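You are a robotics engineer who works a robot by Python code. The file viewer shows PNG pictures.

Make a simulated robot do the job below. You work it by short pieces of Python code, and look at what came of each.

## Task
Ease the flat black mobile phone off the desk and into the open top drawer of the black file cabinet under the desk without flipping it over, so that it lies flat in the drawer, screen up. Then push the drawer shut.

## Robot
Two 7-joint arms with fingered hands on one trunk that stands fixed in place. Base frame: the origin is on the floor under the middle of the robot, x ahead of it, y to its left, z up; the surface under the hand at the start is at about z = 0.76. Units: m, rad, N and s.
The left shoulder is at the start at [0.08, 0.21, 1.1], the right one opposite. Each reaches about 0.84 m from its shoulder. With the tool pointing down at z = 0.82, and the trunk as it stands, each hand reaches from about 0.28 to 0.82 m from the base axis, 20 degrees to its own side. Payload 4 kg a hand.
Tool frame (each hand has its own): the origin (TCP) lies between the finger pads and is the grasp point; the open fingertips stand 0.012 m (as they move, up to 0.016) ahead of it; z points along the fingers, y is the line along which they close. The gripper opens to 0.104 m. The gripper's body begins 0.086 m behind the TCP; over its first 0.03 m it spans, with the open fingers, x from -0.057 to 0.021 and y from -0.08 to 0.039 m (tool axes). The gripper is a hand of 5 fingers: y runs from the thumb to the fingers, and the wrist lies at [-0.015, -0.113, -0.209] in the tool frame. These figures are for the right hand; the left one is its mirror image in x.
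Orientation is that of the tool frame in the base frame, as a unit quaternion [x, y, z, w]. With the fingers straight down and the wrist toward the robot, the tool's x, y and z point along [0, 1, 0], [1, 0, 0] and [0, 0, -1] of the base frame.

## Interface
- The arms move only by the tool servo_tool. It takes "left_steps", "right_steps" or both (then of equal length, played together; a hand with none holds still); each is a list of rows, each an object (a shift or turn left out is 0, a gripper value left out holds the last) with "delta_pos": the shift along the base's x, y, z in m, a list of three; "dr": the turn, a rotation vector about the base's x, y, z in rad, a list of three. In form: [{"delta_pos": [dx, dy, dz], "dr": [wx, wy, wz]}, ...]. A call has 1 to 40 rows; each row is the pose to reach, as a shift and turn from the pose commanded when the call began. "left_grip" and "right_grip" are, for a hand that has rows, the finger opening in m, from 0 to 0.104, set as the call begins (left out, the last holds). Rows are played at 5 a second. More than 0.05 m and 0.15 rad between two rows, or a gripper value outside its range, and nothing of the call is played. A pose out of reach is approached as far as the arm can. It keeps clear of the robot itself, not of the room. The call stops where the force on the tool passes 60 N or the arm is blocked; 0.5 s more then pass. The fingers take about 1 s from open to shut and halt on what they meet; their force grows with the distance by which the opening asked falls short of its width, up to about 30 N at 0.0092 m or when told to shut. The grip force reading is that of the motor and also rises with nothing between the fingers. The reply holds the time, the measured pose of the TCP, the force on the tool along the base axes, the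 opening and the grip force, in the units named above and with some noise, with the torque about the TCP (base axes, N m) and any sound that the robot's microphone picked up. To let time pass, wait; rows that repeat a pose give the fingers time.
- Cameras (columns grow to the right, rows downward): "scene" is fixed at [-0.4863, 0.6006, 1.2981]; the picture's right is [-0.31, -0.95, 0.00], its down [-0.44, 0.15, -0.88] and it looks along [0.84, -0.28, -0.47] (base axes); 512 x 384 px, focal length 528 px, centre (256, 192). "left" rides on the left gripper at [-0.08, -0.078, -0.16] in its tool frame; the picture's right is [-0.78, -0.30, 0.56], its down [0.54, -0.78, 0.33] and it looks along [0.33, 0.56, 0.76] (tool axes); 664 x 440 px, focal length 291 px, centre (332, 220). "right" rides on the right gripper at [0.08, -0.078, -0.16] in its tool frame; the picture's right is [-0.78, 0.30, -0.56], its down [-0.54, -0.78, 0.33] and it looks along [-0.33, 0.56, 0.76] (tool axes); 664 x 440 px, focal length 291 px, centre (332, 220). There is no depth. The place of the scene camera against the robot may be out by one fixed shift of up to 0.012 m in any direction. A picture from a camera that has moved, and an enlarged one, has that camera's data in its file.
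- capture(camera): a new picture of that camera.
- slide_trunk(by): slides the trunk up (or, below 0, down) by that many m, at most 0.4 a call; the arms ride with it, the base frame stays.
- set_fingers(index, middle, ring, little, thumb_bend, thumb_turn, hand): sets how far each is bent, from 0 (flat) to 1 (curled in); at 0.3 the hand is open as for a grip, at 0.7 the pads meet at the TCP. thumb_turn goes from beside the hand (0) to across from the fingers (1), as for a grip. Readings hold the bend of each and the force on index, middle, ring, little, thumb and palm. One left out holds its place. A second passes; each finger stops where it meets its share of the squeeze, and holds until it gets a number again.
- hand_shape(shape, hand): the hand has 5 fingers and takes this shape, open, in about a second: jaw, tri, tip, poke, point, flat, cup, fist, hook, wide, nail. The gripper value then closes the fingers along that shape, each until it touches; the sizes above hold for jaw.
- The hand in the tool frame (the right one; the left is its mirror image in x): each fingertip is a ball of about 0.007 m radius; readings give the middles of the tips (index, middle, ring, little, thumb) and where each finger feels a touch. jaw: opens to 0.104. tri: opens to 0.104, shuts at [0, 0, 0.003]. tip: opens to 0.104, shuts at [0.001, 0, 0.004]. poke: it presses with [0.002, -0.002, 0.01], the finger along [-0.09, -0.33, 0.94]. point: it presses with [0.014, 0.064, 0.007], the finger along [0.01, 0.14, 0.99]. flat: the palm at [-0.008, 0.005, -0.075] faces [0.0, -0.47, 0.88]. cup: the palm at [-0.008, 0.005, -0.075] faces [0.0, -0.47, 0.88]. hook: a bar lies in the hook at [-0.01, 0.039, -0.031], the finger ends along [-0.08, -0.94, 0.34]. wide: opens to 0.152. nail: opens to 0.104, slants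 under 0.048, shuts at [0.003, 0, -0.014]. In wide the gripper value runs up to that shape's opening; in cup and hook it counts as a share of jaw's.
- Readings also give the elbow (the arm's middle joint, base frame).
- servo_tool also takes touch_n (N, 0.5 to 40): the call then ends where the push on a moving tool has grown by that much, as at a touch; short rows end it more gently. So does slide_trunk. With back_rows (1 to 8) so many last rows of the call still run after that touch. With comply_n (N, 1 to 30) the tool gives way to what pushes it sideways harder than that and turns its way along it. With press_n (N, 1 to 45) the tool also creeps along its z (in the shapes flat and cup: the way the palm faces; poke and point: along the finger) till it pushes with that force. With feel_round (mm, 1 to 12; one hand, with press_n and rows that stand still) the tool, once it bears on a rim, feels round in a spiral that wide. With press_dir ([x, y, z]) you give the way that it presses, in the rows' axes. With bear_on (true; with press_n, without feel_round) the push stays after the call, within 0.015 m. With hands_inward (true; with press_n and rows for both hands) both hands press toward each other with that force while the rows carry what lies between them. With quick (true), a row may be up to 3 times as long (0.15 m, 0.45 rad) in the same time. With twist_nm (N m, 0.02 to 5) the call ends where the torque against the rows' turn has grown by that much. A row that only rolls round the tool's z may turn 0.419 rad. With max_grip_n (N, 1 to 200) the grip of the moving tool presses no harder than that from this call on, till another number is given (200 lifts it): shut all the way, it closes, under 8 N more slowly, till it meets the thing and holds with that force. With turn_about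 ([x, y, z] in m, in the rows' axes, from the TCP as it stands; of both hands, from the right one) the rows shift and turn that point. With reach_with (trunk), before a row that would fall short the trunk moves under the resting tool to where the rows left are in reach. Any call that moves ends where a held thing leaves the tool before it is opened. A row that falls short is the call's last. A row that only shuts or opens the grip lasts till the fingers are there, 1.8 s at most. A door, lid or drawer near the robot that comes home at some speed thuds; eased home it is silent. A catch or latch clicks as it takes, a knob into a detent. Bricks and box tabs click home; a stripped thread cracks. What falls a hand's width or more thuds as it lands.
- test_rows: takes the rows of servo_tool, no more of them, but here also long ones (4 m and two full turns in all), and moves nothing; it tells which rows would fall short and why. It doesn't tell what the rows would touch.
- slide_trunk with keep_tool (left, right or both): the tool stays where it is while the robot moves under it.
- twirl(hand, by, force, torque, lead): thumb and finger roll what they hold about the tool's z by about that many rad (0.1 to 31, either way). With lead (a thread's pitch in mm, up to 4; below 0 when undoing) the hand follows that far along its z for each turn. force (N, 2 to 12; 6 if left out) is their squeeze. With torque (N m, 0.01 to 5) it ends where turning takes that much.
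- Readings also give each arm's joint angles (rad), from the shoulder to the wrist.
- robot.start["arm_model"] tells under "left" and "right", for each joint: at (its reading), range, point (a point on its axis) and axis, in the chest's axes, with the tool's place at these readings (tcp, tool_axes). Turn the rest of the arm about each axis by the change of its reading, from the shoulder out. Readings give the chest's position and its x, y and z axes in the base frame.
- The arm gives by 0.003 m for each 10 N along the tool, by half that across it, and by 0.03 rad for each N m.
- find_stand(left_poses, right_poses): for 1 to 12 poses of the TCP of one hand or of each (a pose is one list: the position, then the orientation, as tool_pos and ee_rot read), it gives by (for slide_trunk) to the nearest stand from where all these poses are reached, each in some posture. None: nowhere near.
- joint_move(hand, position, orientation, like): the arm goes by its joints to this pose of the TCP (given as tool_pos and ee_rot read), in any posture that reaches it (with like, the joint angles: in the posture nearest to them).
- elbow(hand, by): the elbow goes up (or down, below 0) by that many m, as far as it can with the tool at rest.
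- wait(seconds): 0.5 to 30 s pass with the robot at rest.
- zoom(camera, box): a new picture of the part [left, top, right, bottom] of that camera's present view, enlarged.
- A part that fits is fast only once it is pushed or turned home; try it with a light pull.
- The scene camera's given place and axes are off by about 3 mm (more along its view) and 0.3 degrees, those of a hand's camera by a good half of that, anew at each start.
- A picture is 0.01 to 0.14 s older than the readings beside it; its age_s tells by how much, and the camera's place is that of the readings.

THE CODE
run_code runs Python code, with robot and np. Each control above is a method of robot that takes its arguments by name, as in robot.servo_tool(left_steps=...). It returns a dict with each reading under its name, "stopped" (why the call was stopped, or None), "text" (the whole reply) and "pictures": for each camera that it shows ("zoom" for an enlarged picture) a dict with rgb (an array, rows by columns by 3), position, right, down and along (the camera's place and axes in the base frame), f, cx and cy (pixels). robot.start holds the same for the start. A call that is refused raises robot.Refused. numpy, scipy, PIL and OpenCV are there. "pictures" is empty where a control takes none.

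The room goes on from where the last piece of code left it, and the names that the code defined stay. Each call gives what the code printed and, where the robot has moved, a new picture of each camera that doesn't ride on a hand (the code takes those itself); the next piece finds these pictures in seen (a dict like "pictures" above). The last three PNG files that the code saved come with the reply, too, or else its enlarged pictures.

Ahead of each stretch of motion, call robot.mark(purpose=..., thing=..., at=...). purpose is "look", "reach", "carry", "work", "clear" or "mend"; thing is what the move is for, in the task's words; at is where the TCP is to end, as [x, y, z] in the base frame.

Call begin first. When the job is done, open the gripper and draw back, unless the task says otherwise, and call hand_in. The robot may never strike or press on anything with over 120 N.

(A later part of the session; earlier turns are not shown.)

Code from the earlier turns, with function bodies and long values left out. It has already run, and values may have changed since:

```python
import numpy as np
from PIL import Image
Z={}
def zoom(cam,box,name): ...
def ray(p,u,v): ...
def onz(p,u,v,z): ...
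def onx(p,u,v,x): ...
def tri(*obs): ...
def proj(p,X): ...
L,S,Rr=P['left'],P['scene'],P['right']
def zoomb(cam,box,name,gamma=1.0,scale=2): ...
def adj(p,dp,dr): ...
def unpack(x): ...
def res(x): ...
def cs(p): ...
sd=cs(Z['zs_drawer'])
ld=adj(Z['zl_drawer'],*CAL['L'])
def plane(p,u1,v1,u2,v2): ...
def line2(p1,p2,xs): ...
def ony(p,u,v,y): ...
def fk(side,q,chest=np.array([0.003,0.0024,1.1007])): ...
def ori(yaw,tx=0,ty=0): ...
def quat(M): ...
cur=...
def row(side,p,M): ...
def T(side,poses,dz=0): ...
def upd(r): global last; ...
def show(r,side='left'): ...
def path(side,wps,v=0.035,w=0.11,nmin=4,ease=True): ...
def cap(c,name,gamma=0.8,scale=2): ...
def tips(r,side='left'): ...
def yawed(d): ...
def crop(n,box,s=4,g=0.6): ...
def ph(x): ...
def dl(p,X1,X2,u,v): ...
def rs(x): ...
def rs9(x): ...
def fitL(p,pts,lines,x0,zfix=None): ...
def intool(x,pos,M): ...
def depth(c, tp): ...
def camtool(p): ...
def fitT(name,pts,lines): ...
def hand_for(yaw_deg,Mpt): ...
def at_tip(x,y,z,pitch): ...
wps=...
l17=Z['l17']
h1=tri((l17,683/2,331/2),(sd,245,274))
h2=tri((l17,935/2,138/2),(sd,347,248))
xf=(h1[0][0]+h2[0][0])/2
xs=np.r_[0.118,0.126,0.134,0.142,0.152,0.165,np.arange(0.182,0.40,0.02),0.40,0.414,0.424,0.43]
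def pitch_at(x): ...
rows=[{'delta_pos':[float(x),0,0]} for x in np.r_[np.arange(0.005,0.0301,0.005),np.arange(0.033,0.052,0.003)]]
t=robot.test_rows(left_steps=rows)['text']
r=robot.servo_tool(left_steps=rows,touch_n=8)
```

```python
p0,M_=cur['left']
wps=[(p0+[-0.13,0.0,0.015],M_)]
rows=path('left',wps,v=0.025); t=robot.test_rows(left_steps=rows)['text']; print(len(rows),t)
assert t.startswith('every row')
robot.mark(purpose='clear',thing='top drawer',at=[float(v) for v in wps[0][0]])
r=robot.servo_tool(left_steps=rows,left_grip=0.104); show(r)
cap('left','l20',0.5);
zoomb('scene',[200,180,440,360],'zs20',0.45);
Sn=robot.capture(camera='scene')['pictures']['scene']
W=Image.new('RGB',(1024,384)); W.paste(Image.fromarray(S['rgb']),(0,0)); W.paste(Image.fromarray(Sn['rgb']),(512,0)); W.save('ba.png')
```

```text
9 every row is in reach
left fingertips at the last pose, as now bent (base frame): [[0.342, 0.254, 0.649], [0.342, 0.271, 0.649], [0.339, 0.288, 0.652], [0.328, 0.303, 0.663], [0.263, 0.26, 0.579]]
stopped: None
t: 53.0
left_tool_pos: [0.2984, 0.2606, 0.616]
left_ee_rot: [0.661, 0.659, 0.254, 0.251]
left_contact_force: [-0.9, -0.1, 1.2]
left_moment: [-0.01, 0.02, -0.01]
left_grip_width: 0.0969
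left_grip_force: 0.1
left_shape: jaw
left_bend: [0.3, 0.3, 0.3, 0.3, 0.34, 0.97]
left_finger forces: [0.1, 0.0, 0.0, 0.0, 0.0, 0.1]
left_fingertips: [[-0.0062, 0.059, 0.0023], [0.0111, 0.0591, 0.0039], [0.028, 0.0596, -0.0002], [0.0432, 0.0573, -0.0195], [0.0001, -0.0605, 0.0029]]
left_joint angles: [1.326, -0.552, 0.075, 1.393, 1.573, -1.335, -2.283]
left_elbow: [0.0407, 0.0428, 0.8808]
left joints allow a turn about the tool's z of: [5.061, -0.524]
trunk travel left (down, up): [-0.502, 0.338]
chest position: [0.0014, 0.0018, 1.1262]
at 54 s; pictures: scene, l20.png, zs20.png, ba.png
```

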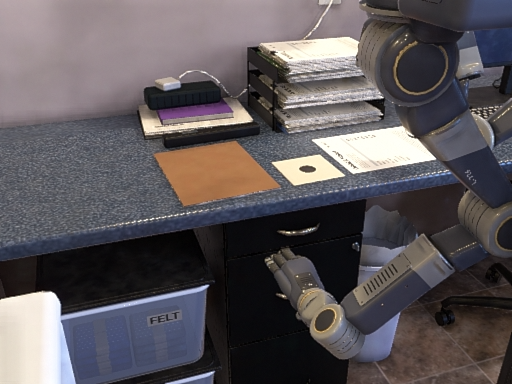

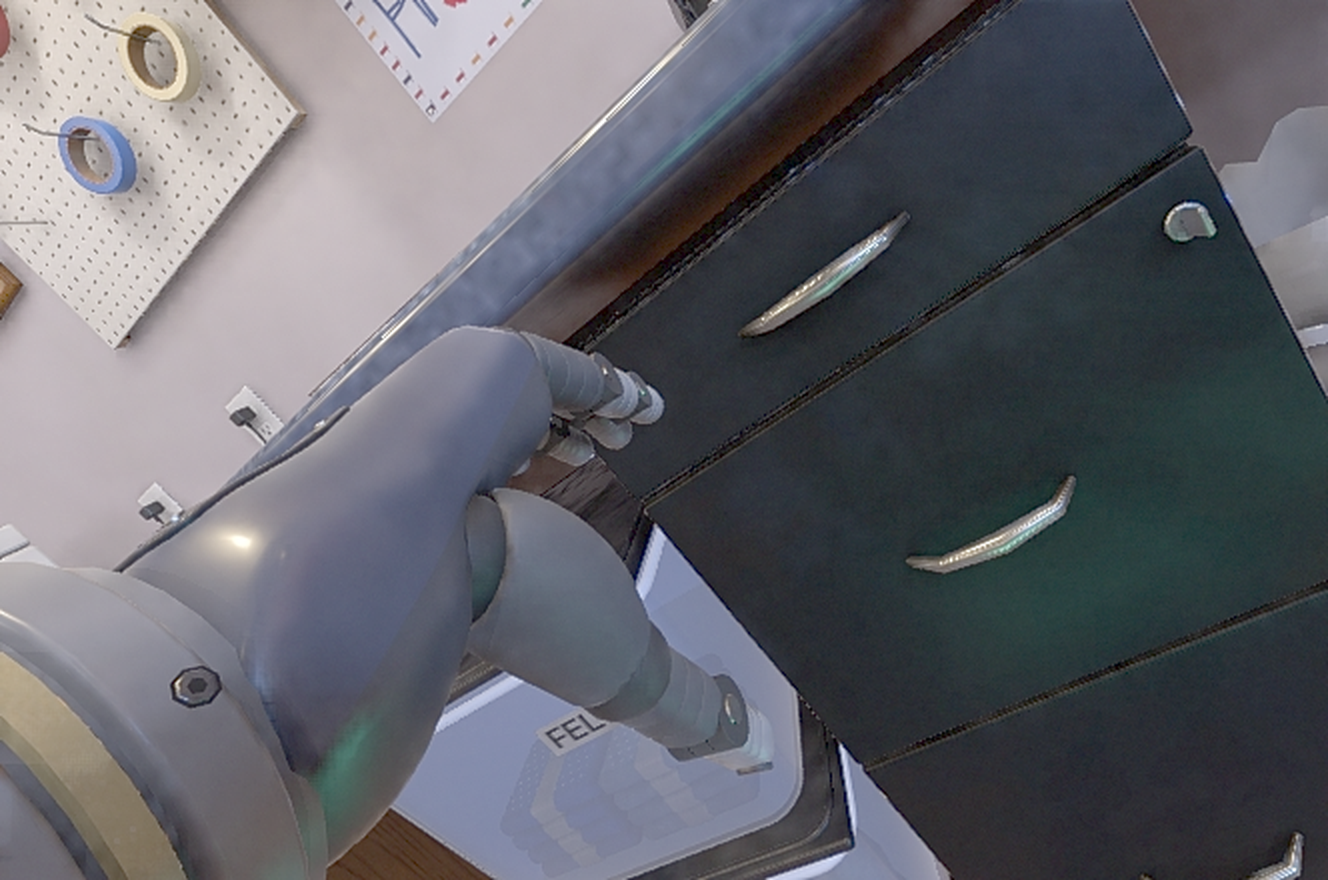

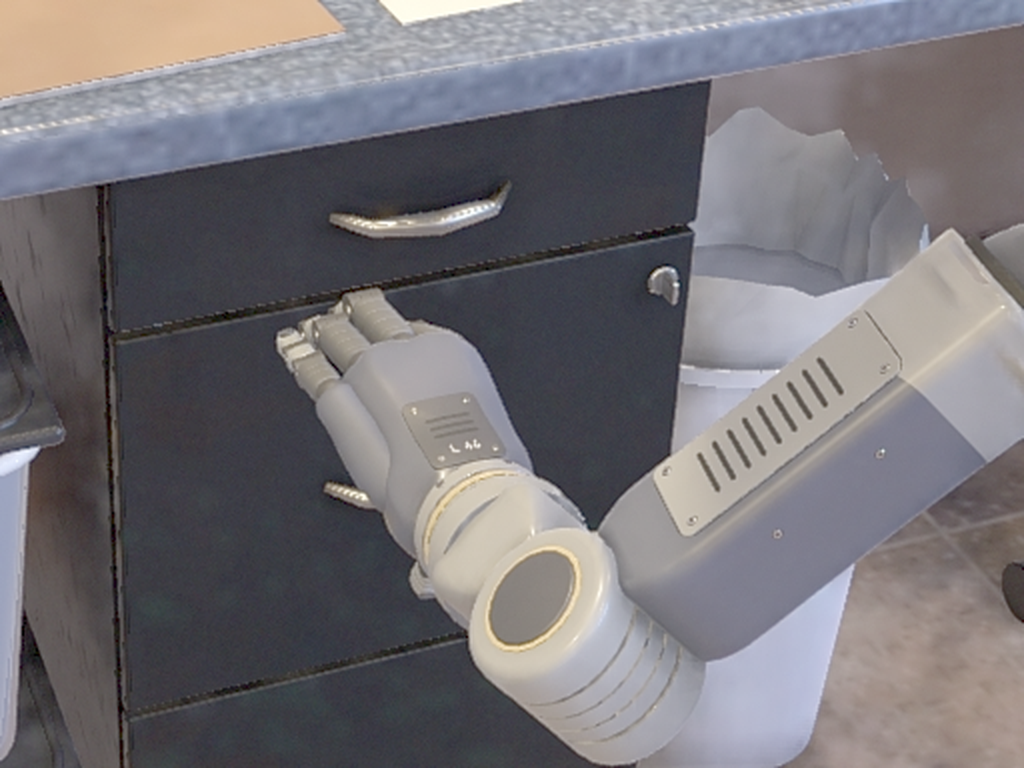

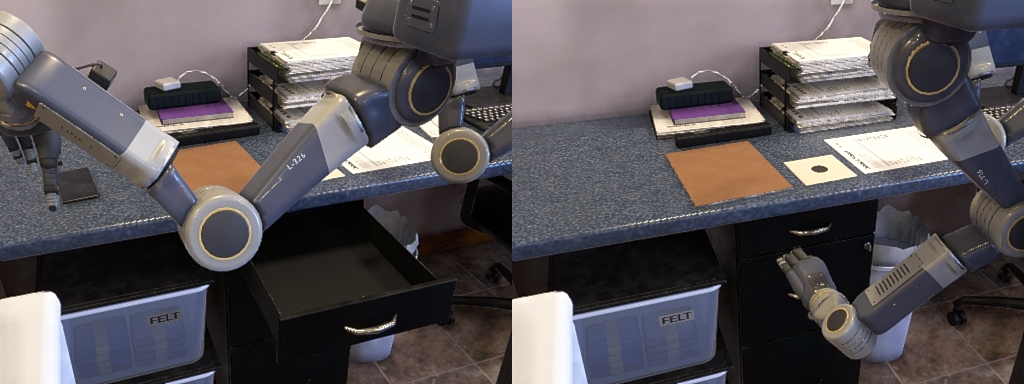

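Request:
hand_in()

```text
Handed in.
```

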